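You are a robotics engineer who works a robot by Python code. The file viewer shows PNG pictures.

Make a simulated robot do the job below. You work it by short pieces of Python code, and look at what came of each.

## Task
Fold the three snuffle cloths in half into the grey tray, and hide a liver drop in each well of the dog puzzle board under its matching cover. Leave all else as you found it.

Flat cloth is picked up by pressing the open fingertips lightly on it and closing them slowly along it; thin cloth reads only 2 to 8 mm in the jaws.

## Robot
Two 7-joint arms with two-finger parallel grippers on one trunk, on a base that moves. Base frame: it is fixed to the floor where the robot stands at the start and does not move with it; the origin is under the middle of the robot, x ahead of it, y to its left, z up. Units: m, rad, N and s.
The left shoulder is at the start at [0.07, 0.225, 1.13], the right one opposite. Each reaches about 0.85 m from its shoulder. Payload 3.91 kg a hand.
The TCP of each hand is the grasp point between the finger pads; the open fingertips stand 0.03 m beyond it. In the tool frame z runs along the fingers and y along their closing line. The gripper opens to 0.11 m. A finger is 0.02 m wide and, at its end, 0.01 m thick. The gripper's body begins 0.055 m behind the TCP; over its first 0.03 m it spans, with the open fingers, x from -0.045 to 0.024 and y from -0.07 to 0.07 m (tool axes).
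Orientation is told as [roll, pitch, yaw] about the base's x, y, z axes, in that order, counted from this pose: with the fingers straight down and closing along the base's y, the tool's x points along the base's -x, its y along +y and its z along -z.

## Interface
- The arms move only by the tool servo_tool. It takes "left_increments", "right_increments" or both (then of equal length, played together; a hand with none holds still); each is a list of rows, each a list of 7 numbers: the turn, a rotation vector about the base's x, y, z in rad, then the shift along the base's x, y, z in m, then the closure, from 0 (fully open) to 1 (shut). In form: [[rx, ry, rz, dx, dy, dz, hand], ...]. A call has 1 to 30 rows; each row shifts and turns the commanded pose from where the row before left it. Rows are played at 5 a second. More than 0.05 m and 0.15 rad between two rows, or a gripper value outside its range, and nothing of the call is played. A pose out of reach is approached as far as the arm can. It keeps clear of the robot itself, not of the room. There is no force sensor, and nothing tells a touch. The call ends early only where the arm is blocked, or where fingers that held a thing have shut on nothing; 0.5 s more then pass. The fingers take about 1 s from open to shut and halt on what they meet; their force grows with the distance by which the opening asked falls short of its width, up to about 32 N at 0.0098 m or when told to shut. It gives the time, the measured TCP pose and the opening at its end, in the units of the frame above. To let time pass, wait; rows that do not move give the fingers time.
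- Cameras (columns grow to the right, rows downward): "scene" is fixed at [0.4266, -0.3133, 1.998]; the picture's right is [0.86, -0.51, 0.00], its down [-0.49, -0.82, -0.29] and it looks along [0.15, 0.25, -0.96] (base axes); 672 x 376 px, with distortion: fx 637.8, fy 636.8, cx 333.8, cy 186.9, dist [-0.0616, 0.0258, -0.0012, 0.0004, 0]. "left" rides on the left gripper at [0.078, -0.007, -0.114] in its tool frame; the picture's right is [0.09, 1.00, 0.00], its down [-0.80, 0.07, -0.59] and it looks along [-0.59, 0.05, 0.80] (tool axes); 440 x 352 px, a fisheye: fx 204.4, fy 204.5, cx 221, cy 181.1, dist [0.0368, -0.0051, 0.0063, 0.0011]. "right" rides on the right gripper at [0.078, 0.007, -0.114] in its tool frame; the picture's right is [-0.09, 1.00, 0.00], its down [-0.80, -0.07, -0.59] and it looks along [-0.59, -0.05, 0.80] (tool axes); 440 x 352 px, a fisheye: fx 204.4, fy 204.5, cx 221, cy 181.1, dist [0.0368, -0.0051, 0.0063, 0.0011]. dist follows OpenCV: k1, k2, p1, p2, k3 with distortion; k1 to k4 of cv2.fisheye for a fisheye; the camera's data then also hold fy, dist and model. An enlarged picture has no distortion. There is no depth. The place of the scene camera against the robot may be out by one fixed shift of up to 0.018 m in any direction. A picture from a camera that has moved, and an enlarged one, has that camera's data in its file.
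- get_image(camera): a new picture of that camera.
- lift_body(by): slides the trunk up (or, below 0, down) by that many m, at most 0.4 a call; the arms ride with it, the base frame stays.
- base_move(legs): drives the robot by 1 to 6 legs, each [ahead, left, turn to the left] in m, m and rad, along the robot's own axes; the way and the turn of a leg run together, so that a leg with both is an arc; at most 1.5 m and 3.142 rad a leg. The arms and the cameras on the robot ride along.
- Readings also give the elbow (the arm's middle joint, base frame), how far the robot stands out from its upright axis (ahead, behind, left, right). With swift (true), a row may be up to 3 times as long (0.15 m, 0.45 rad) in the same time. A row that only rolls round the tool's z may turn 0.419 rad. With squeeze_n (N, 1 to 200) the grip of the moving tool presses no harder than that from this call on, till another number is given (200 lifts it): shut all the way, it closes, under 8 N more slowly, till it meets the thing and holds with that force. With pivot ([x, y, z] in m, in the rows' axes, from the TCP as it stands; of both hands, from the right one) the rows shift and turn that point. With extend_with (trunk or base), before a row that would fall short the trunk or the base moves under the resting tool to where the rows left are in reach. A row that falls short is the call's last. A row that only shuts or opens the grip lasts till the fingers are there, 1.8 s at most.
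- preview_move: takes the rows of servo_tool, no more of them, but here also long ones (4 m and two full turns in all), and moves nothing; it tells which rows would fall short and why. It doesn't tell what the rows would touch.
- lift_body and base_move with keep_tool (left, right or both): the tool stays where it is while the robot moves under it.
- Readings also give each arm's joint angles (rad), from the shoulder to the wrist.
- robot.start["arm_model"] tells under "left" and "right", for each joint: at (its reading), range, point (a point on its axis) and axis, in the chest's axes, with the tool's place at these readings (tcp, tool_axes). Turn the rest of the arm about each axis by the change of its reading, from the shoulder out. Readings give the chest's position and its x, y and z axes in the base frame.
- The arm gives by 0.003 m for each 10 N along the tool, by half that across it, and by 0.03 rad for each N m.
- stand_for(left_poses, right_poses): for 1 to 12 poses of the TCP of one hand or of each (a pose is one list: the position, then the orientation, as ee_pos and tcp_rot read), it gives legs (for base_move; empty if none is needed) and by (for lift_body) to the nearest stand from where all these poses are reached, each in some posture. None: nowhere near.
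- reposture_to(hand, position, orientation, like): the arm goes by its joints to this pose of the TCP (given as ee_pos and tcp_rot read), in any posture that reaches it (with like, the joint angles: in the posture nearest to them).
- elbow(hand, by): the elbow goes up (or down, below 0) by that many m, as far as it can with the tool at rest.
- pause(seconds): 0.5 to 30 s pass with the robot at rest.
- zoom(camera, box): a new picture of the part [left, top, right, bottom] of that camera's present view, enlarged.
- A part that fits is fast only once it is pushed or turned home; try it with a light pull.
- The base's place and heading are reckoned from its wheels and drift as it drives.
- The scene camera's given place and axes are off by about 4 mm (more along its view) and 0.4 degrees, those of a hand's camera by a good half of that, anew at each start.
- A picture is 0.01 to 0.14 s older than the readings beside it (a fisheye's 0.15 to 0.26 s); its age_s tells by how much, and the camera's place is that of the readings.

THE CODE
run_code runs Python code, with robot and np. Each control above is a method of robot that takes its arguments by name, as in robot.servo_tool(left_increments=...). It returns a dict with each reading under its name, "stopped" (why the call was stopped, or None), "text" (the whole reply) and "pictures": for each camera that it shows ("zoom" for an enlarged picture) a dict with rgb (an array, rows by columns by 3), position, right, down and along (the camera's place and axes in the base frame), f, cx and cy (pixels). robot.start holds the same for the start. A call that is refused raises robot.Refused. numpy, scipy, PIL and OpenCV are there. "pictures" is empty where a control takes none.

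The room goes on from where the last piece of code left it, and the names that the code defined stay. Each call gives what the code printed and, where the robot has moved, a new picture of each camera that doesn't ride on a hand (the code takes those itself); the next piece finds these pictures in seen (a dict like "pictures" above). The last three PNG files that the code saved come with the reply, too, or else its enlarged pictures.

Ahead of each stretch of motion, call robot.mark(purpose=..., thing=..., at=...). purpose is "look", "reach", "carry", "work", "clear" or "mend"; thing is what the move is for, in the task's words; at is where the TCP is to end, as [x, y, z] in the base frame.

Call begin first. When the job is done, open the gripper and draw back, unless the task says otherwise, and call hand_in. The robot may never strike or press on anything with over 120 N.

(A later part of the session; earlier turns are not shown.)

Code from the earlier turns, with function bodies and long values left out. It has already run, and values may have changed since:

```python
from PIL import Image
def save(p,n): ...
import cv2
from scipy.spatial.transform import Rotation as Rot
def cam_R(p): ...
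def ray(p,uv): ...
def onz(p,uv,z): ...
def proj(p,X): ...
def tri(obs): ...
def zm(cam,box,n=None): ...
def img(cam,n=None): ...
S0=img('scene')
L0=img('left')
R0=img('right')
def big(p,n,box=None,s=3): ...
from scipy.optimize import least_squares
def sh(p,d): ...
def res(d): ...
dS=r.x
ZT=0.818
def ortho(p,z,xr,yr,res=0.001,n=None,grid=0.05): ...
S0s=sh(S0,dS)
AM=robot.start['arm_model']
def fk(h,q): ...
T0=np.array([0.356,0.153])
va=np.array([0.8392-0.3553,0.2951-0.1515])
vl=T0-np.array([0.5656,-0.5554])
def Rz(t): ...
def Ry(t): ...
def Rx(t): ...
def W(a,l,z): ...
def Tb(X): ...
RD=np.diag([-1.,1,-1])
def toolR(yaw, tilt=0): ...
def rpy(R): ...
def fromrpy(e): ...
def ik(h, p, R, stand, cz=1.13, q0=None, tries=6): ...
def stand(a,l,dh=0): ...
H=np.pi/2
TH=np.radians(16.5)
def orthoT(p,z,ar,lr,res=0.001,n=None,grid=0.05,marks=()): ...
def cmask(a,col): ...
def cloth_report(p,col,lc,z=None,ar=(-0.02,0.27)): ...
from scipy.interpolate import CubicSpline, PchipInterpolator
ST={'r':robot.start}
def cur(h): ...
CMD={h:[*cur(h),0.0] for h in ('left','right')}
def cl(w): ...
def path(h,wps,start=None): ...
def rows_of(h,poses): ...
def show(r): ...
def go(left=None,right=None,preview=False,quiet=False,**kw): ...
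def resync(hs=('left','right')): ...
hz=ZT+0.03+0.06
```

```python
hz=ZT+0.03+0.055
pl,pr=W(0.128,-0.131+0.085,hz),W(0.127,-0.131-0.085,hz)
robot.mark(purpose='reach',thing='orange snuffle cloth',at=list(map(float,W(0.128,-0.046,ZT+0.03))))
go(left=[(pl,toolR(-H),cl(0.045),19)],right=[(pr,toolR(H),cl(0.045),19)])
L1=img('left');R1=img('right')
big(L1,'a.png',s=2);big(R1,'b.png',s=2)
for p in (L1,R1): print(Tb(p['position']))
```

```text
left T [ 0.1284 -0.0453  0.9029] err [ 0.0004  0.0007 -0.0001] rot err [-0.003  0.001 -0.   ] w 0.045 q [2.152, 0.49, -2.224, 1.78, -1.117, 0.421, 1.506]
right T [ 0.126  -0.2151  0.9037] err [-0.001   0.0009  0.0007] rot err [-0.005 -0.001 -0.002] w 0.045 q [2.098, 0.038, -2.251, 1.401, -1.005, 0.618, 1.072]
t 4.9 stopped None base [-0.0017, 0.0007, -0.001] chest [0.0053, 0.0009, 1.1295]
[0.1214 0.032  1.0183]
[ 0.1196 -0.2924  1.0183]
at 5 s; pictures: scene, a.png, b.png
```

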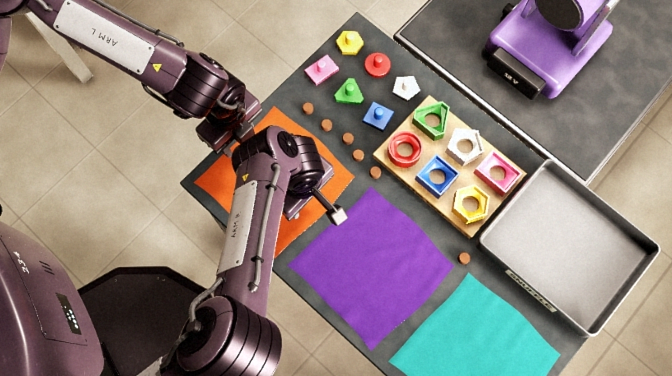

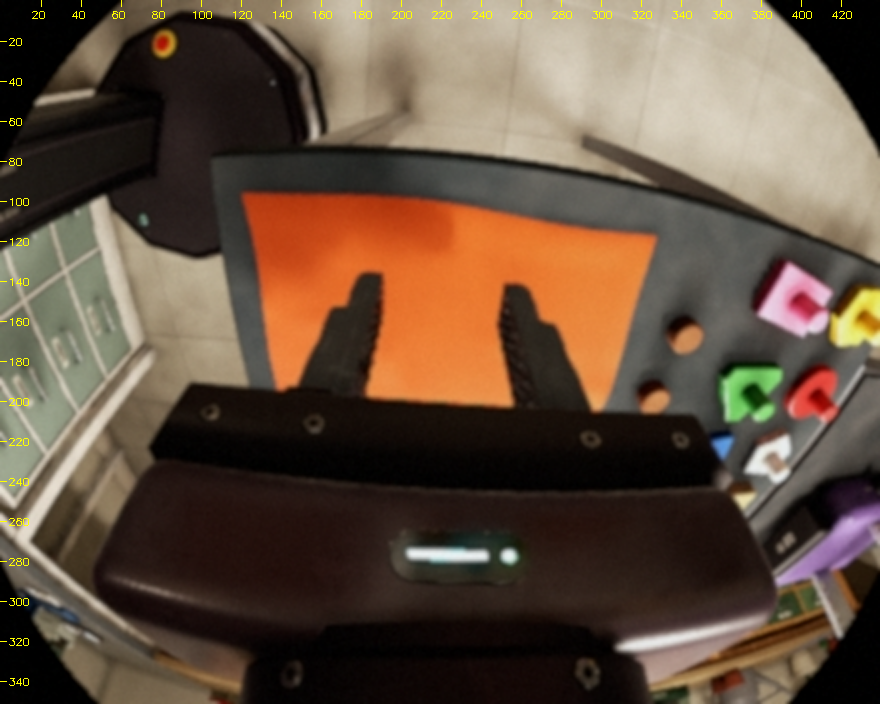

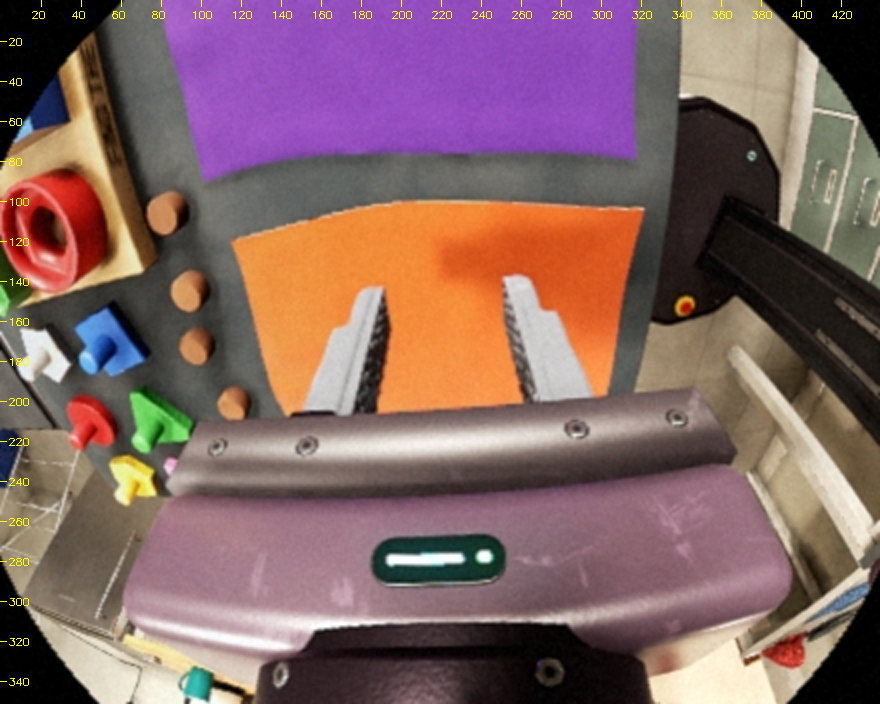

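```python
obs={'A':[(L0,(186.5,36)),(R0,(386,87)),(L1,(120.5,96))],
'C':[(L0,(217,169.5)),(R0,(381,173)),(L1,(327.5,117))],
'B':[(L0,(62.5,83.5)),(R0,(288.5,113)),(R1,(320.5,103.5))],
'PNL':[(L0,(55,92.5)),(R0,(276,120.5)),(R1,(317,78))],
'd2':[(L1,(326,199)),(R1,(115,201.5))],
}
for k,o in obs.items():
    X,r_=tri(o);print(k,Tb(X),r_)
print('L'); b1=cloth_report(L1,'o',-0.129); print('R'); b2=cloth_report(R1,'o',-0.129)
print('R purple'); b3=cloth_report(R1,'p',-0.376)
Image.fromarray(np.hstack([b1,b2])).save('a.png')
# fingertip check
for h,p in (('left',L1),('right',R1)):
    P_,R_=cur(h)
    print(h,[proj(p,P_+R_@np.array([x,y,0.03])).round(1) for x in (0.01,-0.01) for y in (-0.0225,0.0225)])
big(L1,'b.png',[160,120,290,200],8);big(R1,'c.png',[160,120,290,200],8)
```

```text
A [ 0.0199 -0.0181  0.8165] [0.0013 0.0006 0.0012]
C [ 0.2407 -0.0212  0.816 ] [0.0024 0.0015 0.0025]
B [ 0.0179 -0.2368  0.8189] [0.0023 0.0008 0.0022]
PNL [ 0.0247 -0.2628  0.8178] [0.0018 0.0013 0.0018]
d2 [ 0.2816 -0.1292  0.8244] [0.0006 0.0006]
L
  l -0.034: a 0.0245..0.2425 mid 0.1335 len 0.2180
  l -0.044: a 0.0255..0.2425 mid 0.1340 len 0.2170
  l -0.059: a 0.0260..0.2430 mid 0.1345 len 0.2170
  l -0.089: a 0.0245..0.2455 mid 0.1350 len 0.2210
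  l -0.129: a 0.0235..0.2490 mid 0.1362 len 0.2255
  a 0.040: l -0.1410..-0.0180 mid -0.0795
  a 0.080: l -0.0690..-0.0180 mid -0.0435
  a 0.128: l -0.1475..-0.0185 mid -0.0830
  a 0.180: l -0.1475..-0.0225 mid -0.0850
  a 0.215: l -0.1090..-0.0215 mid -0.0653
R
  l -0.129: a 0.0245..0.2480 mid 0.1362 len 0.2235
  l -0.169: a 0.0255..0.2445 mid 0.1350 len 0.2190
  l -0.199: a 0.0245..0.2410 mid 0.1327 len 0.2165
  l -0.214: a 0.0230..0.2395 mid 0.1312 len 0.2165
  l -0.224: a 0.0210..0.2390 mid 0.1300 len 0.2180
  a 0.040: l -0.2370..-0.1260 mid -0.1815
  a 0.080: l -0.2395..-0.1975 mid -0.2185
  a 0.128: l -0.2440..-0.1080 mid -0.1760
  a 0.180: l -0.2435..-0.1895 mid -0.2165
  a 0.215: l -0.2400..-0.1455 mid -0.1927
R purple
  l -0.281: a 0.0275..0.2460 mid 0.1367 len 0.2185
  l -0.291: a 0.0280..0.2460 mid 0.1370 len 0.2180
  l -0.306: a 0.0280..0.2460 mid 0.1370 len 0.2180
  l -0.336: a 0.0265..0.2470 mid 0.1367 len 0.2205
  a 0.040: l -0.3395..-0.2635 mid -0.3015
  a 0.080: l -0.3375..-0.2655 mid -0.3015
  a 0.128: l -0.3405..-0.2680 mid -0.3043
  a 0.180: l -0.3505..-0.2745 mid -0.3125
  a 0.215: l -0.3610..-0.2760 mid -0.3185
left [array([193.9, 137.6]), array([251.1, 142.3]), array([193.4, 159.6]), array([247.2, 163.7])]
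right [array([191.7, 143.5]), array([249.3, 138.9]), array([195.6, 164.9]), array([249.6, 160.9])]
at 5 s; pictures: a.png, b.png, c.png
```

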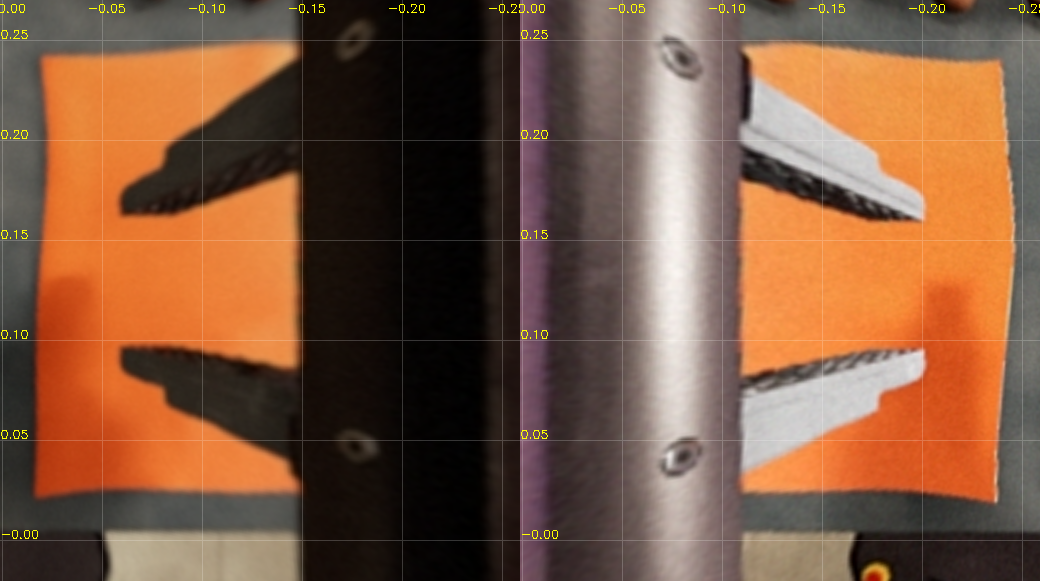

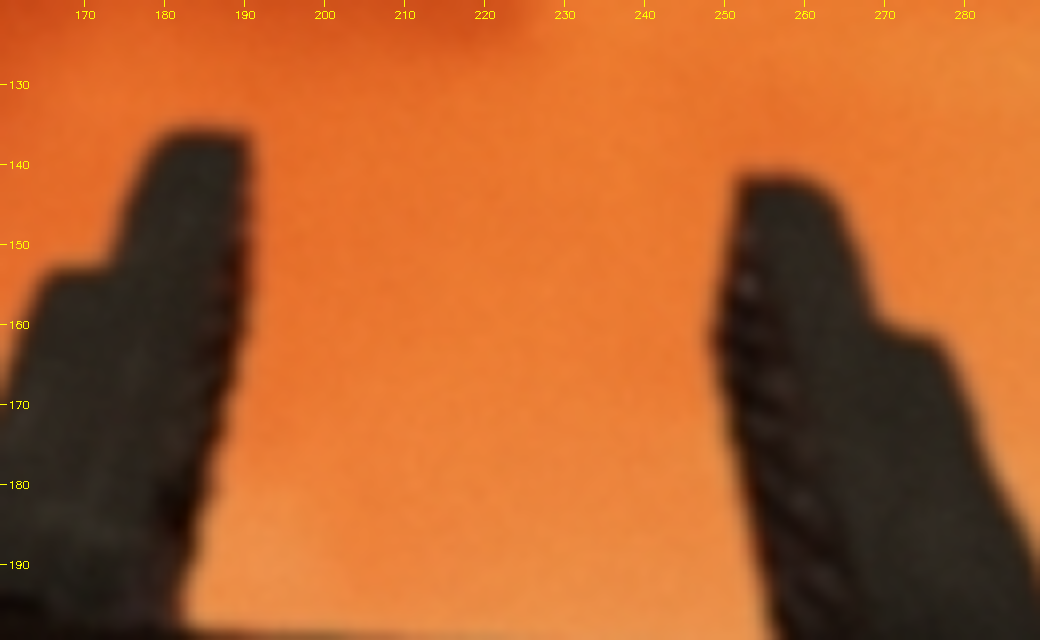

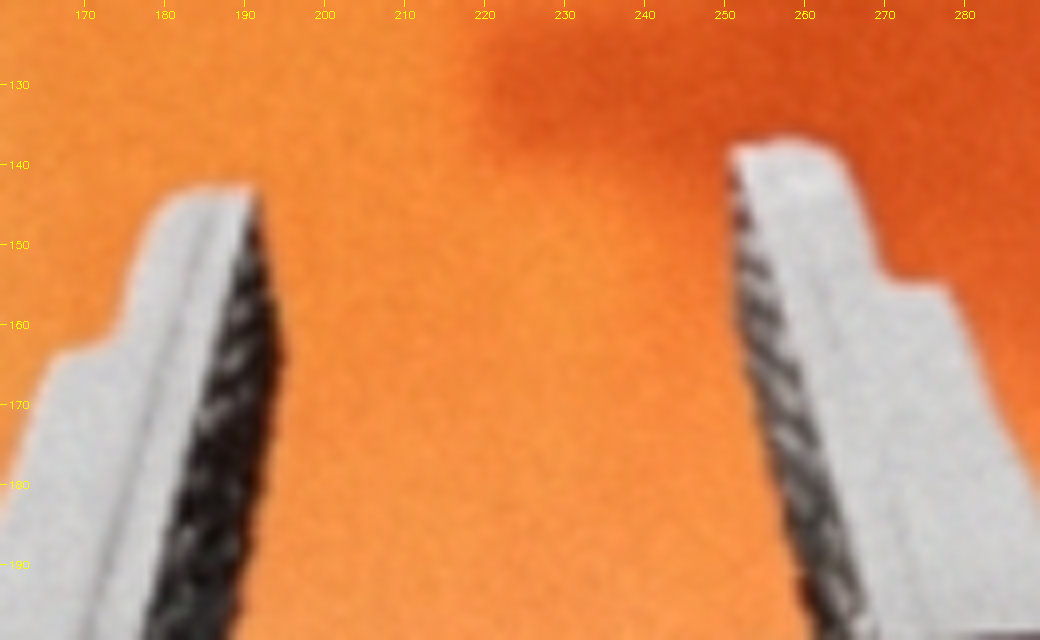

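```python
go(left=[(W(0.135,-0.046,0.856),None,None,5),(W(0.135,-0.046,0.847),None,None,3)],right=[(W(0.132,-0.216,0.856),None,None,5),(W(0.132,-0.216,0.847),None,None,3)])
L2=img('left');R2=img('right')
big(L2,'a.png',s=2);big(R2,'b.png',s=2)
```

```text
left T [ 0.1354 -0.0449  0.8481] err [0.0004 0.0011 0.0011] rot err [-0.002 -0.001 -0.   ] w 0.045 q [1.998, 0.487, -2.217, 1.721, -1.084, 0.304, 1.475]
right T [ 0.1307 -0.2154  0.8483] err [-0.0013  0.0006  0.0013] rot err [-0.005 -0.001 -0.002] w 0.045 q [1.951, 0.028, -2.244, 1.337, -1.002, 0.51, 1.042]
t 6.8 stopped None base [-0.0017, 0.0007, -0.001] chest [0.005, 0.0008, 1.13]
at 7 s; pictures: scene, a.png, b.png
```

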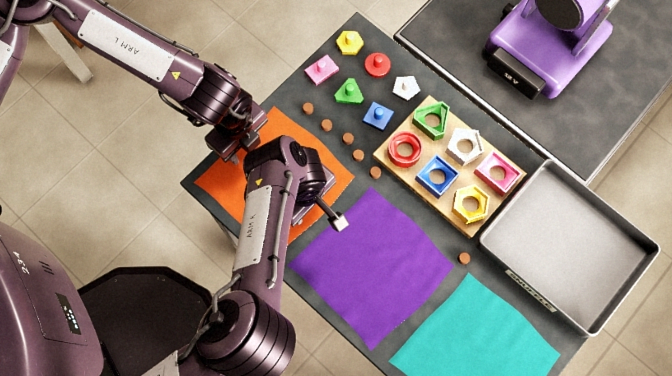

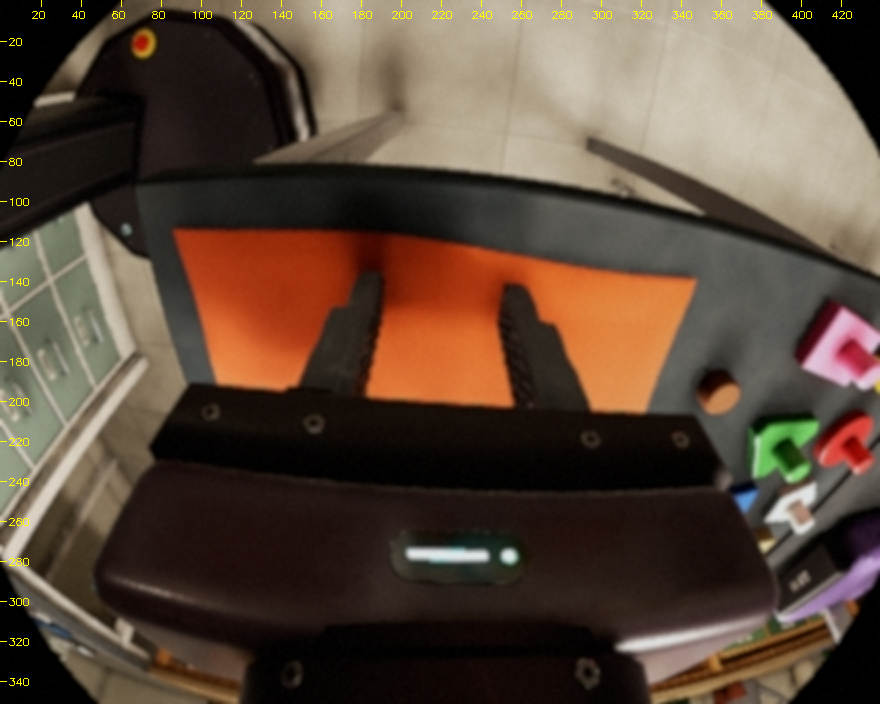

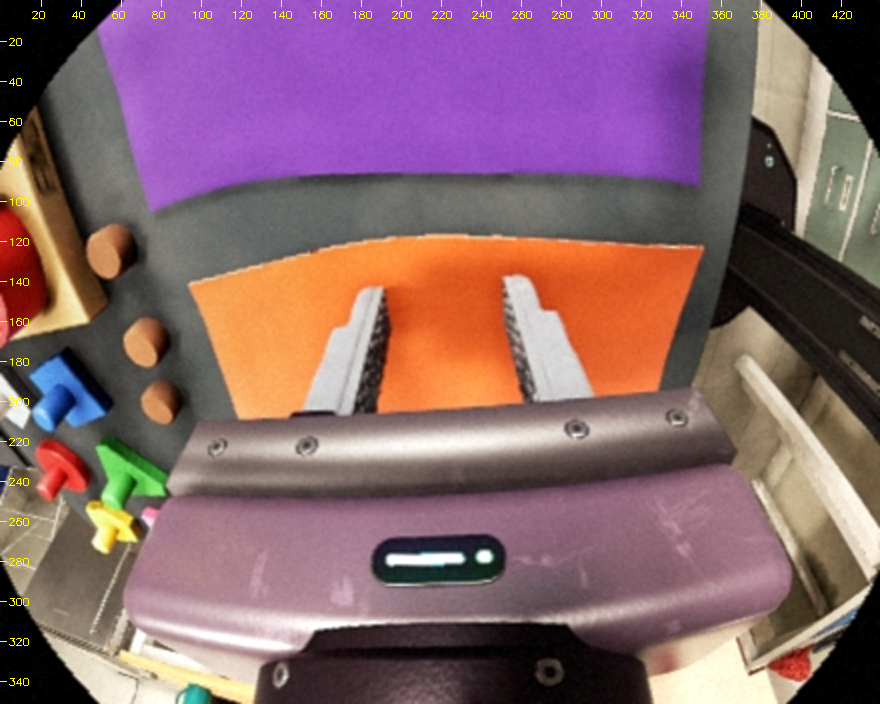

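```python
for z in (0.815,0.817,0.819,0.821):
    out=[]
    for p,lc in ((L1,-0.04),(L2,-0.04),(R1,-0.22),(R2,-0.22)):
        a,As,Ls,b=orthoT(p,z,(-0.02,0.27),(lc-0.006,lc+0.006),0.00025,grid=0)
        h=cv2.cvtColor(a,cv2.COLOR_RGB2HSV); d=(a[...,0].astype(float)-a[...,2]).mean(1)
        idx=np.where(d>40)[0]
        def edge(i,s):
            ins=d[i+s*25]; o=d[i-s*25]; seg=d[i-25:i+26] if s>0 else d[i-25:i+26][::-1]
            k=np.argmax(seg>(ins+o)/2); return As[i+s*(k-25)]
        hi,lo=edge(idx[0],1),edge(idx[-1],-1)
        out.append((round(hi-lo,4),round((hi+lo)/2,4)))
    print(z,out)
```

```text
Traceback (most recent call last):
  File "code13", line 10, in <module>
    hi,lo=edge(idx[0],1),edge(idx[-1],-1)
                         ~~~~^^^^^^^^^^^^
  File "code13", line 8, in edge
    ins=d[i+s*25]; o=d[i-s*25]; seg=d[i-25:i+26] if s>0 else d[i-25:i+26][::-1]
                     ~^^^^^^^^
IndexError: index 1171 is out of bounds for axis 0 with size 1161
at 7 s; pictures: none, as the robot has not moved
```

```python
def edges_a(p,z,lc,f,lo0=0.022,hi0=0.24,w=0.014):
    out=[]
    for e,s in ((lo0,-1),(hi0,1)):
        a,As,Ls,b=orthoT(p,z,(e-w,e+w),(lc-0.004,lc+0.004),0.0002,grid=0)
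        d=f(a.astype(float)).mean(1)
        g=np.abs(np.gradient(cv2.GaussianBlur(d.reshape(-1,1),(1,0),0,sigmaY=3).ravel())); k=np.argmax(g[8:-8])+8
        ww=g[k-8:k+9]; out.append((As[k-8:k+9]*ww).sum()/ww.sum())
    return out
fo=lambda a:a[...,0]-a[...,2]
for z in (0.813,0.815,0.817,0.819,0.821):
    out=[]
    for p,lc in ((L1,-0.04),(L2,-0.04),(R1,-0.22),(R2,-0.22)):
        lo,hi=edges_a(p,z,lc,fo); out.append('%.4f/%.4f'%(hi-lo,(hi+lo)/2))
    print(z,out)
```

```text
0.813 ['0.2244/0.1338', '0.2278/0.1339', '0.2246/0.1307', '0.2242/0.1313']
0.815 ['0.2222/0.1337', '0.2246/0.1339', '0.2222/0.1307', '0.2208/0.1312']
0.817 ['0.2200/0.1336', '0.2214/0.1339', '0.2200/0.1306', '0.2178/0.1313']
0.819 ['0.2178/0.1335', '0.2182/0.1339', '0.2176/0.1306', '0.2148/0.1312']
0.821 ['0.2154/0.1335', '0.2150/0.1339', '0.2154/0.1305', '0.2116/0.1312']
at 7 s; pictures: none, as the robot has not moved
```

```python
go(left=[(W(0.135,-0.046,0.8445),None,None,2)],right=[(W(0.132,-0.216,0.8445),None,None,2)])
```

```text
left T [ 0.1353 -0.0449  0.8478] err [0.0003 0.0011 0.0033] rot err [-0.003 -0.004 -0.   ] w 0.045 q [1.995, 0.487, -2.217, 1.719, -1.082, 0.3, 1.475]
right T [ 0.1305 -0.2153  0.8482] err [-0.0015  0.0007  0.0037] rot err [-0.004 -0.003 -0.002] w 0.045 q [1.95, 0.026, -2.246, 1.333, -1.002, 0.508, 1.042]
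t 7.3 stopped None base [-0.0017, 0.0007, -0.001] chest [0.0041, 0.0006, 1.1302]
at 7 s; pictures: scene
```

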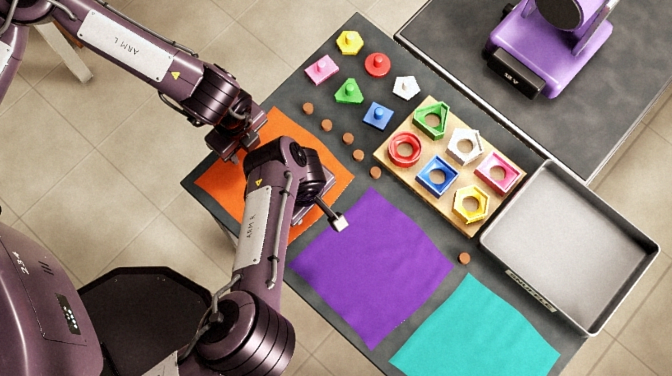

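```python
robot.mark(purpose='work',thing='orange snuffle cloth: pinch its midline',at=list(map(float,W(0.135,-0.046,0.847))))
def pinch(z=0.846,n=8):
    w={}
    for h in ('left','right'):
        t=Tb(CMD[h][0]); w[h]=[(W(t[0],t[1],z),None,CMD[h][2]+(1-CMD[h][2])*0.12,1),(None,None,1.0,n),(None,None,1.0,1)]
    return go(**w)
pinch()
L3=img('left');R3=img('right')
big(L3,'a.png',s=2);big(R3,'b.png',s=2)
```

```text
left T [ 0.136  -0.0455  0.848 ] err [0.001  0.0005 0.002 ] rot err [-0.005 -0.001 -0.   ] w 0.002 q [1.993, 0.489, -2.213, 1.716, -1.086, 0.302, 1.471]
right T [ 0.1301 -0.2154  0.8483] err [-0.0019  0.0006  0.0023] rot err [0.002 0.003 0.   ] w 0.002 q [1.948, 0.035, -2.241, 1.337, -1.0, 0.511, 1.035]
t 16.2 stopped None base [-0.0017, 0.0007, -0.001] chest [0.0044, 0.0007, 1.13]
at 16 s; pictures: scene, a.png, b.png
```

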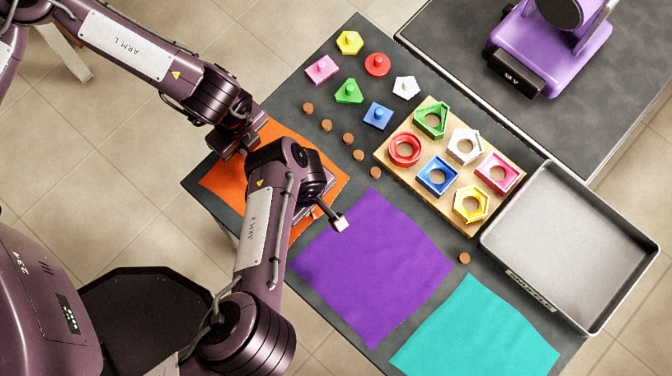

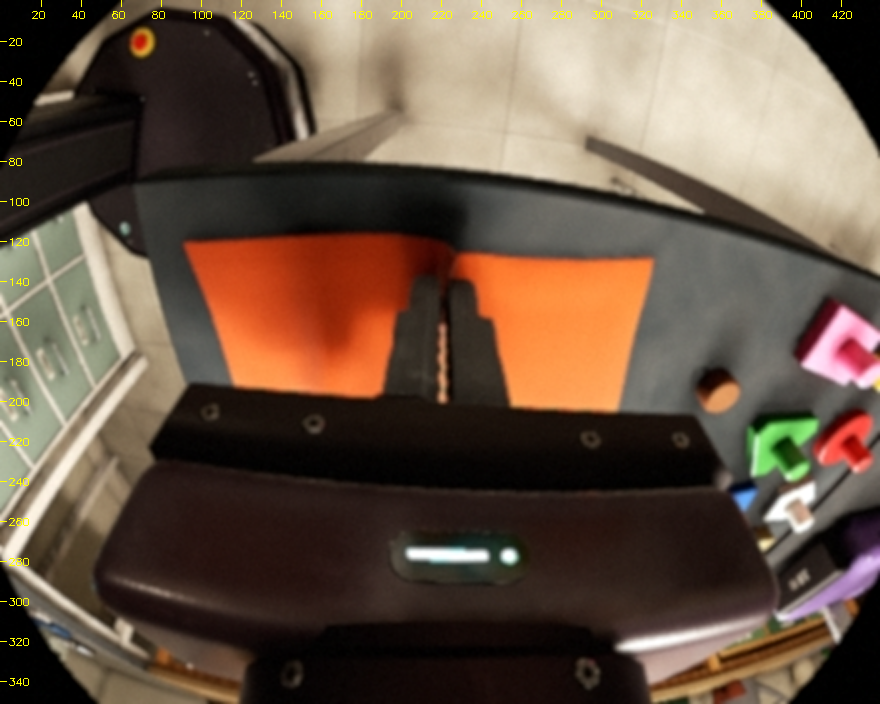

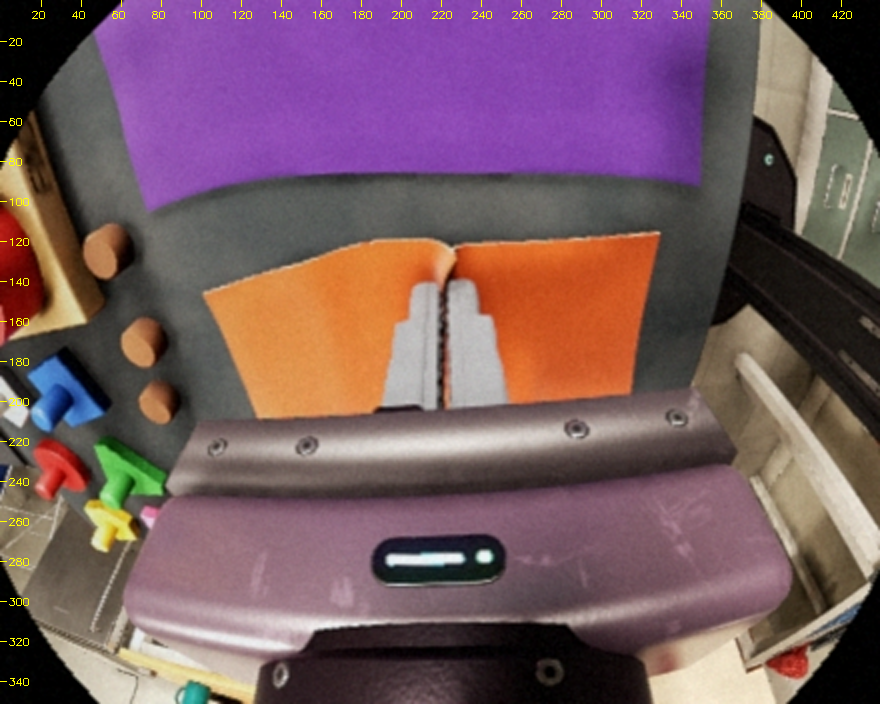

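```python
ZC=0.8185
print('L'); b1=cloth_report(L3,'o',-0.129); print('R'); b2=cloth_report(R3,'o',-0.129)
Image.fromarray(np.hstack([b1,b2])).save('a.png')
zm('left',[170,100,280,190],'b.png');zm('right',[170,100,280,190],'c.png');
```

```text
L
  l -0.034: a 0.0295..0.1155 mid 0.0725 len 0.0860
  l -0.044: a 0.0310..0.1175 mid 0.0742 len 0.0865
  l -0.059: a 0.0330..0.1160 mid 0.0745 len 0.0830
  l -0.089: a 0.0350..0.1120 mid 0.0735 len 0.0770
  a 0.040: l -0.0990..-0.0235 mid -0.0612
  a 0.080: l -0.0985..-0.0225 mid -0.0605
R
  l -0.169: a 0.1640..0.2305 mid 0.1972 len 0.0665
  l -0.199: a 0.1540..0.2305 mid 0.1922 len 0.0765
  l -0.214: a 0.1445..0.2300 mid 0.1872 len 0.0855
  l -0.224: a 0.1420..0.2315 mid 0.1867 len 0.0895
  a 0.128: l -0.2395..-0.2375 mid -0.2385
  a 0.180: l -0.2400..-0.1595 mid -0.1997
  a 0.215: l -0.2355..-0.1590 mid -0.1973
at 16 s; pictures: a.png, b.png, c.png
```

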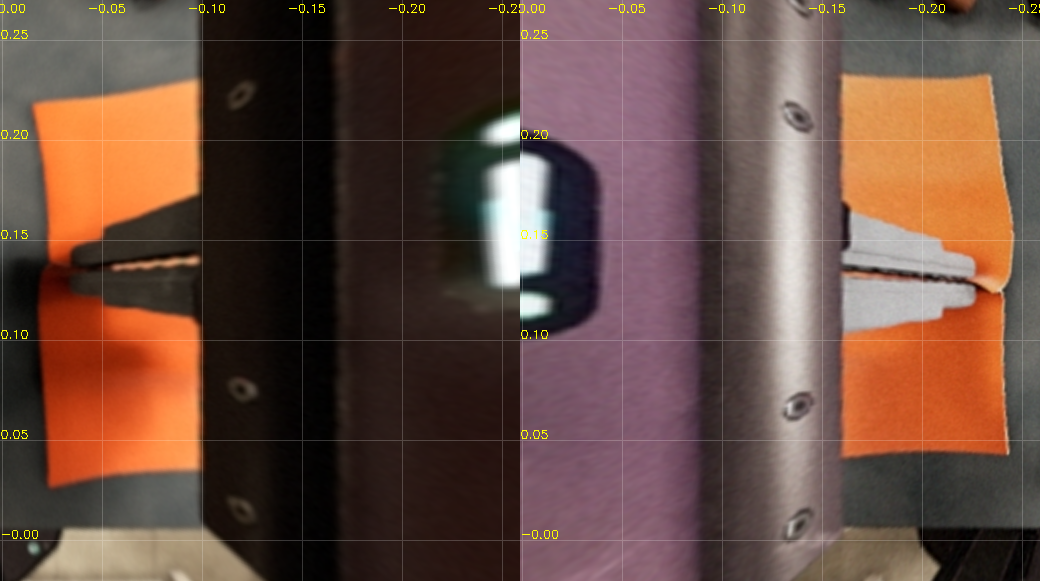

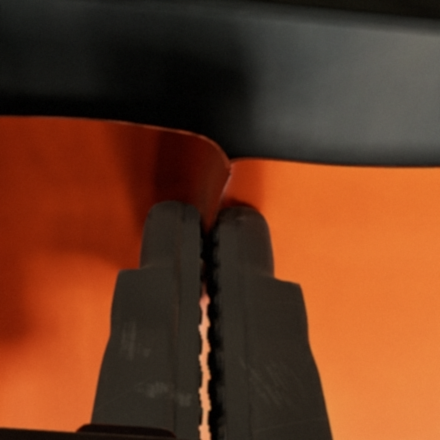

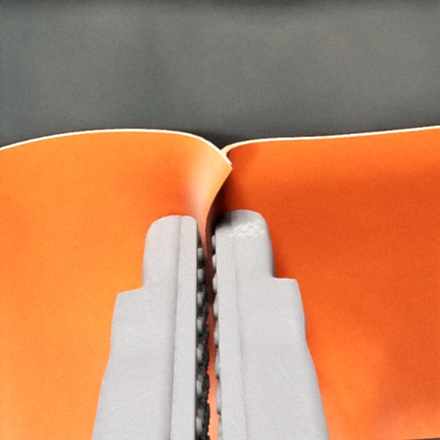

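```python
zc_=1.015
robot.mark(purpose='work',thing='orange snuffle cloth: lift so it folds in half',at=list(map(float,W(0.135,-0.046,zc_))))
go(left=[(W(0.135,-0.046,zc_),None,None,12)],right=[(W(0.133,-0.216,zc_),None,None,12)])
L4=img('left');R4=img('right')
a=zm('left',[140,70,300,210]);b=zm('right',[140,70,300,210])
Image.fromarray(np.hstack([a['rgb'],b['rgb']])).save('a.png')
Image.fromarray(np.hstack([L4['rgb'],R4['rgb']])).save('b.png')
zm('scene',[180,60,380,270],'c.png');
```

```text
left T [ 0.1344 -0.0451  1.0149] err [-0.0006  0.0009 -0.0001] rot err [-0.003  0.001 -0.   ] w 0.002 q [2.351, 0.469, -2.164, 1.698, -1.293, 0.648, 1.4]
right T [ 0.1315 -0.216   1.016 ] err [-0.0015 -0.      0.001 ] rot err [0.005 0.001 0.   ] w 0.002 q [2.264, 0.023, -2.189, 1.292, -1.203, 0.822, 0.918]
t 19.5 stopped None base [-0.0017, 0.0007, -0.001] chest [0.0052, 0.0009, 1.1302]
at 20 s; pictures: scene, a.png, b.png, c.png
```

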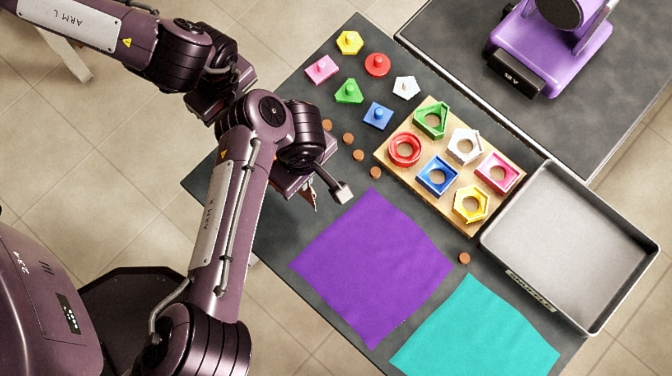

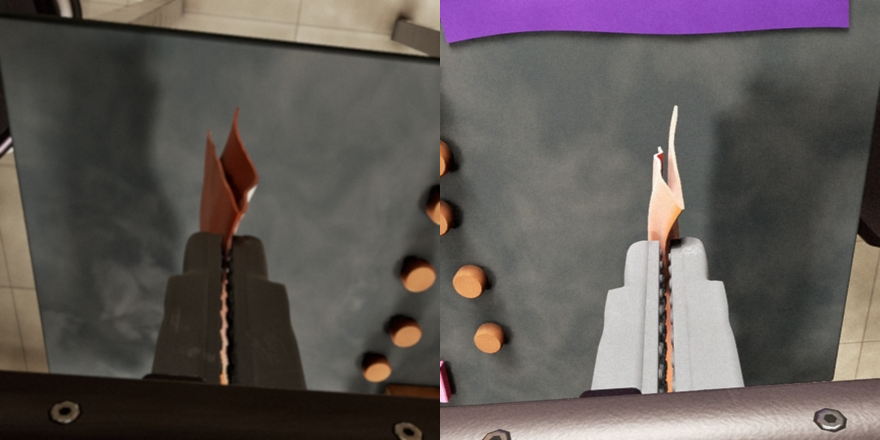

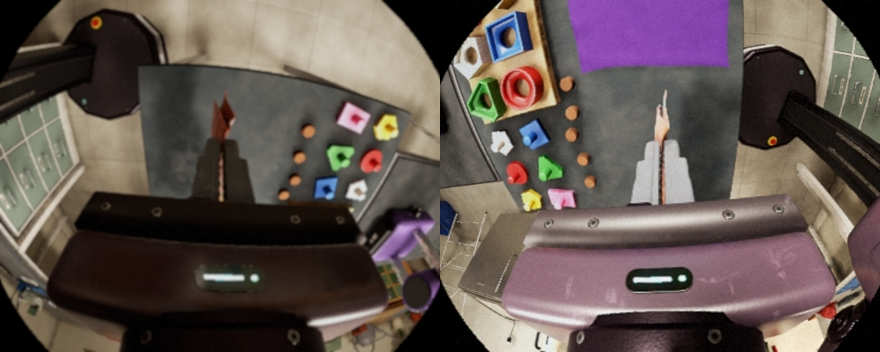

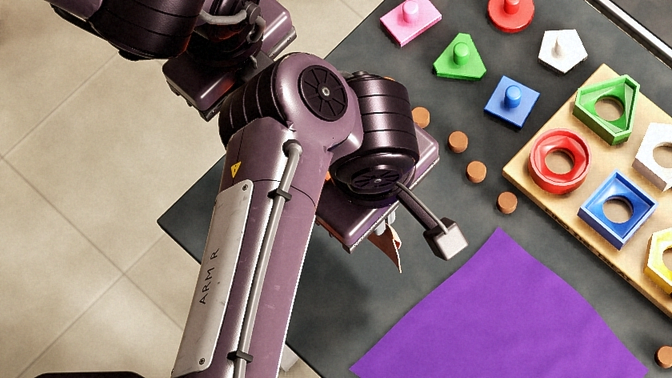

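```python
ZL4=zm('left',[290,85,420,215],'a.png'); ZR4=zm('right',[5,0,145,140],'b.png'); ZR4b=zm('right',[20,110,160,230],'c.png')
LT=-0.618
POS=[('p',0.134,-0.378,0.848,0),('p up',0.134,-0.378,1.0,0),('t',0.135,-0.623,0.848,0),('t up',0.135,-0.623,1.0,0),('far hi',0.43,LT,1.0,0.35),('far',0.44,LT,0.945,0.4),('near',0.335,LT,0.862,0.4)]
def marg(h,q):
    rg=np.array(AM[h]['range']); return np.minimum(q-rg[:,0],rg[:,1]-q)
for st in [(-0.25,-0.50,0),(-0.25,-0.54,0),(-0.25,-0.42,-TH),(-0.25,-0.47,-TH),(-0.25,-0.48,-TH/2)]:
  print(st)
  for n,a_,l_,z,t in POS:
    eL,qL=ik('left',W(a_,l_+0.085,z),toolR(-H,t),stand(*st),tries=1,q0=ST['r']['left_joint angles']); eR,qR=ik('right',W(a_,l_-0.085,z),toolR(H,t),stand(*st),tries=1,q0=ST['r']['right_joint angles'])
    print('  %-7s'%n,round(eL,4),qL.round(2),round(eR,4),qR.round(2))
```

```text
(-0.25, -0.5, 0)
  p       0.0 [ 2.19  0.78 -2.39  2.19 -1.05  0.16  1.27] 0.0 [ 1.97  0.05 -2.03  1.82 -1.05  0.29  1.75]
  p up    0.0 [ 2.52  0.83 -2.2   2.19 -1.34  0.56  1.22] 0.0 [ 2.26  0.13 -1.84  1.82 -1.22  0.62  1.7 ]
  t       0.0 [ 1.97  0.04 -2.03  1.81 -1.05  0.29  1.75] 0.0 [ 2.22  0.77 -2.42  2.19 -1.02  0.17  1.27]
  t up    0.0 [ 2.27  0.12 -1.86  1.81 -1.2   0.63  1.71] 0.0 [ 2.58  0.81 -2.27  2.19 -1.28  0.58  1.23]
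  far hi  0.0 [ 2.03 -0.3  -2.41  0.69 -1.01  0.71  1.16] 0.0 [ 2.17  0.33 -2.37  1.18 -0.98  0.48  0.9 ]
  far     0.0 [ 1.94 -0.27 -2.38  0.74 -0.94  0.54  1.21] 0.0 [ 2.07  0.36 -2.37  1.21 -0.87  0.34  0.94]
  near    0.0 [ 1.94 -0.06 -2.2   1.35 -0.95  0.1   1.45] 0.0 [ 2.1   0.56 -2.42  1.72 -0.78  0.01  1.11]
(-0.25, -0.54, 0)
  p       0.0 [ 2.24  0.91 -2.45  2.18 -1.1   0.15  1.13] 0.0 [ 1.95 -0.07 -2.    1.7  -1.07  0.32  1.77]
  p up    0.0 [ 2.57  0.94 -2.27  2.18 -1.41  0.54  1.08] 0.0 [ 2.24  0.   -1.81  1.69 -1.24  0.64  1.71]
  t       0.0 [ 1.99  0.16 -2.07  1.92 -1.04  0.26  1.72] 0.0 [ 2.19  0.63 -2.37  2.18 -0.98  0.19  1.4 ]
  t up    0.0 [ 2.3   0.24 -1.89  1.92 -1.2   0.62  1.68] 0.0 [ 2.51  0.71 -2.17  2.18 -1.24  0.6   1.35]
  far hi  0.0 [ 2.08 -0.16 -2.37  0.87 -0.98  0.63  1.16] 0.0 [ 2.15  0.25 -2.33  1.15 -0.99  0.48  0.95]
  far     0.0 [ 1.99 -0.14 -2.37  0.91 -0.9   0.48  1.21] 0.0 [ 2.05  0.28 -2.34  1.19 -0.89  0.34  1.  ]
  near    0.0 [ 1.97  0.06 -2.22  1.46 -0.92  0.07  1.42] 0.0 [ 2.07  0.47 -2.37  1.7  -0.81  0.    1.19]
(-0.25, -0.42, np.float64(-0.2879793265790644))
  p       0.0 [ 2.26  0.97 -2.43  2.37 -1.12  0.08  1.54] 0.0 [ 1.98 -0.06 -2.03  1.75 -1.03  0.33  1.51]
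  p up    0.0 [ 2.65  1.01 -2.22  2.38 -1.42  0.58  1.52] 0.0 [ 2.27  0.03 -1.84  1.74 -1.19  0.65  1.45]
  t       0.0 [ 1.96  0.15 -2.05  1.84 -1.07  0.27  1.95] 0.0 [ 2.15  0.53 -2.39  1.93 -0.94  0.3   1.01]
  t up    0.0 [ 2.26  0.22 -1.88  1.84 -1.24  0.61  1.9 ] 0.0 [ 2.45  0.57 -2.26  1.92 -1.19  0.63  0.93]
  far hi  0.0 [ 2.1  -0.05 -2.39  0.94 -1.06  0.58  1.32] 0.0 [ 1.99 -0.08 -2.49  0.68 -0.83  0.8   0.77]
  far     0.0 [ 2.   -0.02 -2.37  0.97 -1.    0.41  1.36] 0.0 [ 1.89 -0.03 -2.41  0.7  -0.79  0.62  0.76]
  near    0.0 [ 1.97  0.1  -2.25  1.45 -1.01  0.07  1.64] 0.0 [ 1.97  0.3  -2.34  1.41 -0.71  0.17  0.9 ]
(-0.25, -0.47, np.float64(-0.2879793265790644))
  p       0.0 [ 2.34  1.22 -2.51  2.39 -1.26  0.03  1.34] 0.0 [ 1.96 -0.2  -1.99  1.63 -1.05  0.36  1.55]
  p up    0.009 [ 2.92  1.07 -2.52  2.41 -1.42  0.59  1.39] 0.0 [ 2.26 -0.11 -1.8   1.62 -1.21  0.67  1.49]
  t       0.0 [ 1.99  0.3  -2.09  1.99 -1.06  0.22  1.93] 0.0 [ 2.11  0.43 -2.3   1.94 -0.95  0.29  1.14]
  t up    0.0 [ 2.31  0.37 -1.91  2.   -1.23  0.6   1.89] 0.0 [ 2.41  0.49 -2.16  1.94 -1.18  0.63  1.07]
  far hi  0.0 [ 2.15  0.13 -2.34  1.12 -1.08  0.48  1.28] 0.0 [ 2.   -0.15 -2.46  0.68 -0.86  0.78  0.83]
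  far     0.0 [ 2.05  0.15 -2.34  1.15 -1.    0.32  1.33] 0.0 [ 1.9  -0.11 -2.4   0.72 -0.8   0.6   0.84]
  near    0.0 [ 2.01  0.25 -2.27  1.6  -0.99  0.01  1.61] 0.0 [ 1.96  0.21 -2.3   1.41 -0.75  0.15  0.99]
(-0.25, -0.48, np.float64(-0.1439896632895322))
  p       0.0 [ 2.26  0.95 -2.45  2.3  -1.11  0.1   1.34] 0.0 [ 1.97 -0.06 -2.01  1.74 -1.05  0.32  1.65]
  p up    0.0 [ 2.63  0.99 -2.26  2.3  -1.42  0.56  1.31] 0.0 [ 2.26  0.02 -1.82  1.73 -1.22  0.64  1.6 ]
  t       0.0 [ 1.98  0.15 -2.05  1.89 -1.06  0.26  1.85] 0.0 [ 2.18  0.59 -2.38  2.07 -0.96  0.24  1.2 ]
  t up    0.0 [ 2.28  0.23 -1.88  1.89 -1.22  0.62  1.81] 0.0 [ 2.49  0.66 -2.22  2.07 -1.22  0.6   1.14]
  far hi  0.0 [ 2.1  -0.1  -2.38  0.93 -1.01  0.6   1.26] 0.0 [ 2.08  0.12 -2.36  0.96 -0.94  0.59  0.83]
  far     0.0 [ 2.   -0.07 -2.36  0.96 -0.95  0.43  1.29] 0.0 [ 1.99  0.15 -2.34  1.   -0.85  0.44  0.87]
  near    0.0 [ 1.98  0.08 -2.24  1.47 -0.96  0.07  1.54] 0.0 [ 2.02  0.4  -2.35  1.57 -0.76  0.08  1.04]
at 20 s; pictures: a.png, b.png, c.png
```

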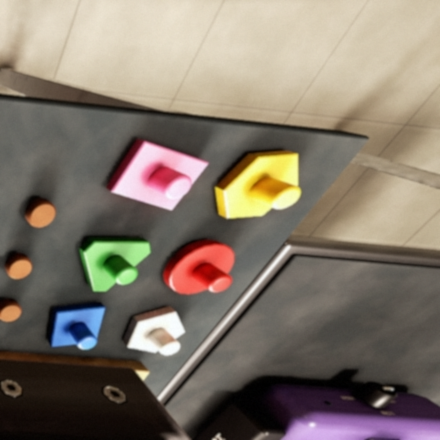

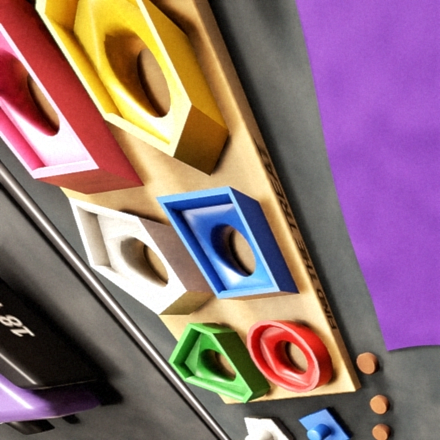

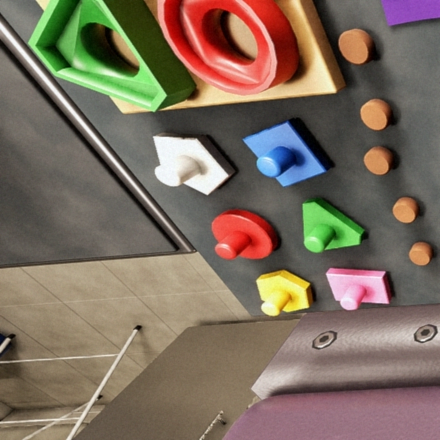

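```python
def zoom_at(cam,base,X,half,n=None):
    uv=proj(base,X); 
    h,w=np.array(base['rgb']).shape[:2]
    hw=half*(672/378 if cam=='scene' else 1)
    box=[max(0,uv[0]-hw),max(0,uv[1]-half),min(w,uv[0]+hw),min(h,uv[1]+half)]
    return zm(cam,[int(round(x)) for x in box],n)
WELL0={'red':(0.335,-0.275),'blue':(0.335,-0.355),'yellow':(0.335,-0.433),'green':(0.415,-0.275),'white':(0.415,-0.355),'pink':(0.415,-0.433)}
COV0={'pink':(0.356,-0.04),'green':(0.356,-0.114),'blue':(0.357,-0.189),'yellow':(0.44,-0.038),'red':(0.441,-0.115),'white':(0.442,-0.188)}
ZSW={k:zoom_at('scene',S0s,W(*v,0.85),32) for k,v in WELL0.items()}
ZSC={k:zoom_at('scene',S0s,W(*v,0.83),32) for k,v in COV0.items()}
ZRW={k:zoom_at('right',R4,W(*v,0.85),36) for k,v in WELL0.items() if k in ('red','blue','green')}
ZLC={k:zoom_at('left',L4,W(*v,0.83),30) for k,v in COV0.items()}
ZRC={k:zoom_at('right',R4,W(*v,0.83),30) for k,v in COV0.items()}
def leg_to(a,l,dh=0):
    x,y,h=ST['r']['robot x, y, heading']; w=W(a,l,0); th=TH+dh-h
    d=Rz(-h)[:2,:2]@(w[:2]-[x,y])
    V=np.eye(2) if abs(th)<1e-6 else np.array([[np.sin(th)/th,-(1-np.cos(th))/th],[(1-np.cos(th))/th,np.sin(th)/th]])
    return [*map(float,np.linalg.solve(V,d)),float(th)]
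lg=leg_to(-0.25,-0.515); print(lg)
robot.mark(purpose='carry',thing='orange snuffle cloth to the grey tray',at=list(map(float,W(0.335,LT+0.085,0.862))))
r=robot.base_move(legs=[lg]); ST['r']=r; print(r['text']); resync(); show(r)
print(Tb(np.r_[r['robot x, y, heading'][:2],0]),np.degrees(r['robot x, y, heading'][2]))
L5=img('left');R5=img('right')
big(L5,'a.png',s=2);big(R5,'b.png',s=2)
```

```text
[0.20326767005147303, -0.44760162407842985, 0.2889793265790644]
t: 23.2
left_ee_pos: [0.7025, -0.133, 1.0152]
left_tcp_rot: [-0.002, -0.003, -0.991]
left_width: 0.002
left_joint angles: [2.351, 0.469, -2.164, 1.698, -1.295, 0.648, 1.4]
left_elbow: [0.431, -0.007, 1.316]
right_ee_pos: [0.7938, -0.2771, 1.0159]
right_tcp_rot: [0.002, -0.002, 2.15]
right_width: 0.002
right_joint angles: [2.264, 0.019, -2.19, 1.29, -1.204, 0.824, 0.916]
right_elbow: [0.626, -0.534, 1.313]
trunk travel left (down, up): [-0.625, 0.315]
robot x, y, heading: [0.2679, -0.4171, 0.295]
stands out: [0.6, 0.26, 0.42, 0.29]
chest position: [0.2732, -0.4152, 1.1302]
chest axes: [[0.9576, 0.288, -0.0046], [-0.288, 0.9576, -0.0007], [0.0042, 0.0019, 1.0]]
left T [ 0.251  -0.3726  1.0152] err [0. 0. 0.] rot err [0. 0. 0.] w 0.002 q [2.351, 0.469, -2.164, 1.698, -1.295, 0.648, 1.4]
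right T [ 0.2976 -0.5367  1.0159] err [0. 0. 0.] rot err [0. 0. 0.] w 0.002 q [2.264, 0.019, -2.19, 1.29, -1.204, 0.824, 0.916]
t 23.2 stopped None base [0.2679, -0.4171, 0.295] chest [0.2732, -0.4152, 1.1302]
[-0.2464 -0.5216  0.    ] 16.902254956359286
at 24 s; pictures: scene, a.png, b.png
```

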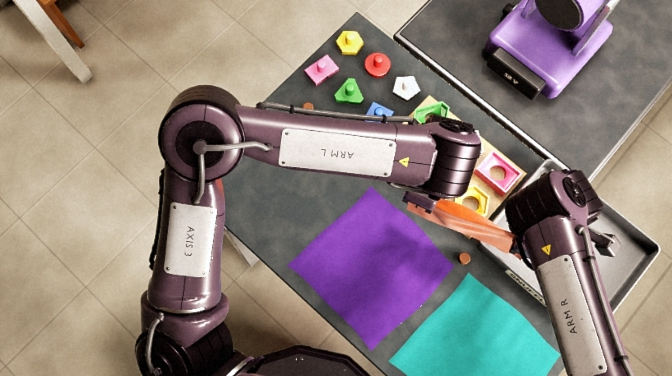

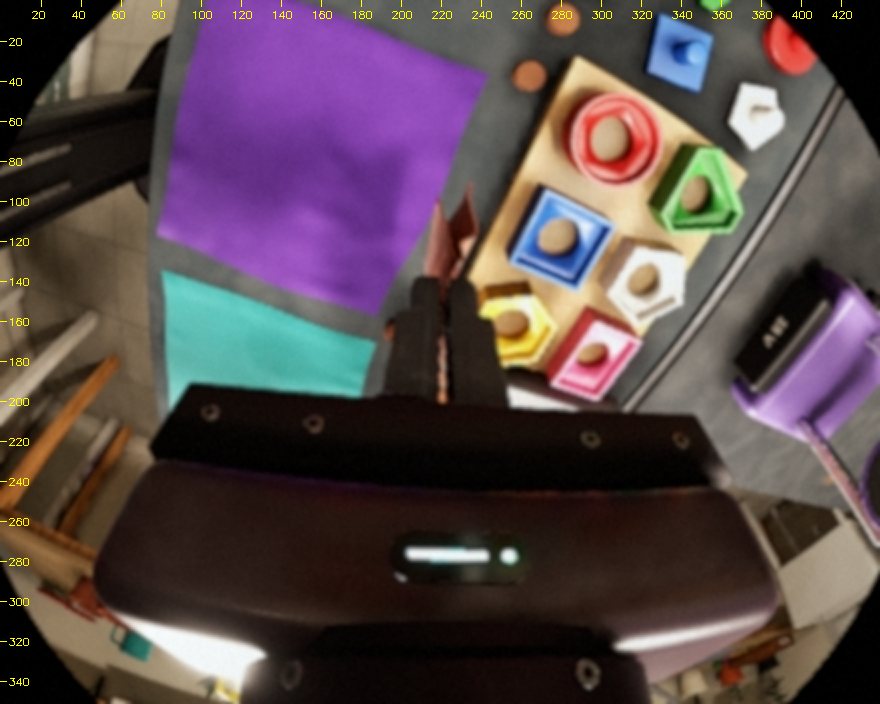

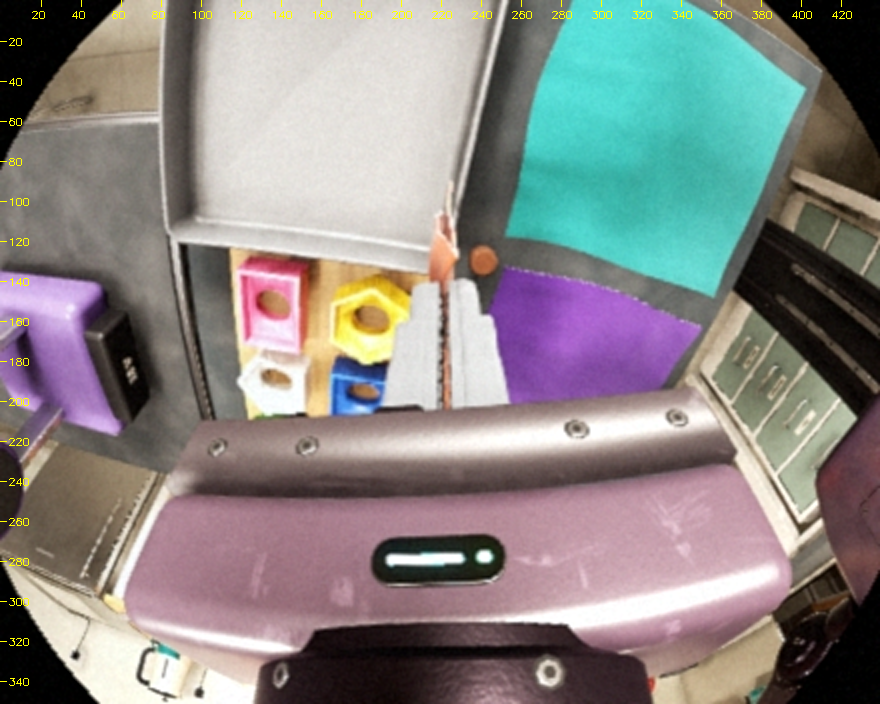

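```python
ZL5={k:zoom_at('left',L5,W(*v,0.85),37) for k,v in WELL0.items()}
ZR5={k:zoom_at('right',R5,W(*v,0.85),37) for k,v in WELL0.items() if k in('pink','yellow','white')}
ZL5c={k:zoom_at('left',L5,W(*v,0.83),30) for k,v in COV0.items() if k in('blue','white')}
print('L purple'); cloth_report(L5,'p',-0.376)
print('R teal'); cloth_report(R5,'t',-0.623)
orthoT(R5,0.863,(0.2,0.56),(-0.8,-0.4),0.0006,'a.png');
orthoT(S0s,0.863,(0.2,0.56),(-0.8,-0.4),0.0006,'b.png');
Image.fromarray(np.vstack([np.hstack([ZL5[k]['rgb'] for k in ks]) for ks in (('green','white','pink'),('red','blue','yellow'))])).save('c.png')
```

```text
L purple
  l -0.281: a 0.0265..0.2450 mid 0.1357 len 0.2185
  l -0.291: a 0.0275..0.2445 mid 0.1360 len 0.2170
  l -0.306: a 0.0280..0.2445 mid 0.1362 len 0.2165
  l -0.336: a 0.0250..0.2460 mid 0.1355 len 0.2210
  l -0.376: a 0.0240..0.2455 mid 0.1347 len 0.2215
  l -0.416: a 0.0225..0.2435 mid 0.1330 len 0.2210
  l -0.446: a 0.0195..0.2375 mid 0.1285 len 0.2180
  l -0.461: a 0.0155..0.2350 mid 0.1252 len 0.2195
  l -0.471: a 0.0135..0.2340 mid 0.1237 len 0.2205
  a 0.040: l -0.4805..-0.2745 mid -0.3775
  a 0.080: l -0.4860..-0.2680 mid -0.3770
  a 0.128: l -0.4920..-0.2660 mid -0.3790
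  a 0.180: l -0.4920..-0.2720 mid -0.3820
  a 0.215: l -0.4905..-0.2740 mid -0.3823
R teal
  l -0.528: a 0.0250..0.2435 mid 0.1342 len 0.2185
  l -0.538: a 0.0275..0.2440 mid 0.1357 len 0.2165
  l -0.553: a 0.0295..0.2435 mid 0.1365 len 0.2140
  l -0.583: a 0.0290..0.2460 mid 0.1375 len 0.2170
  l -0.623: a 0.0280..0.2510 mid 0.1395 len 0.2230
  l -0.663: a 0.0280..0.2485 mid 0.1382 len 0.2205
  l -0.693: a 0.0265..0.2445 mid 0.1355 len 0.2180
  l -0.708: a 0.0250..0.2415 mid 0.1332 len 0.2165
  l -0.718: a 0.0230..0.2165 mid 0.1197 len 0.1935
  a 0.040: l -0.7350..-0.5175 mid -0.6263
  a 0.080: l -0.7375..-0.5175 mid -0.6275
  a 0.128: l -0.7425..-0.5180 mid -0.6303
  a 0.180: l -0.7340..-0.5220 mid -0.6280
  a 0.215: l -0.7185..-0.5235 mid -0.6210
at 24 s; pictures: a.png, b.png, c.png
```

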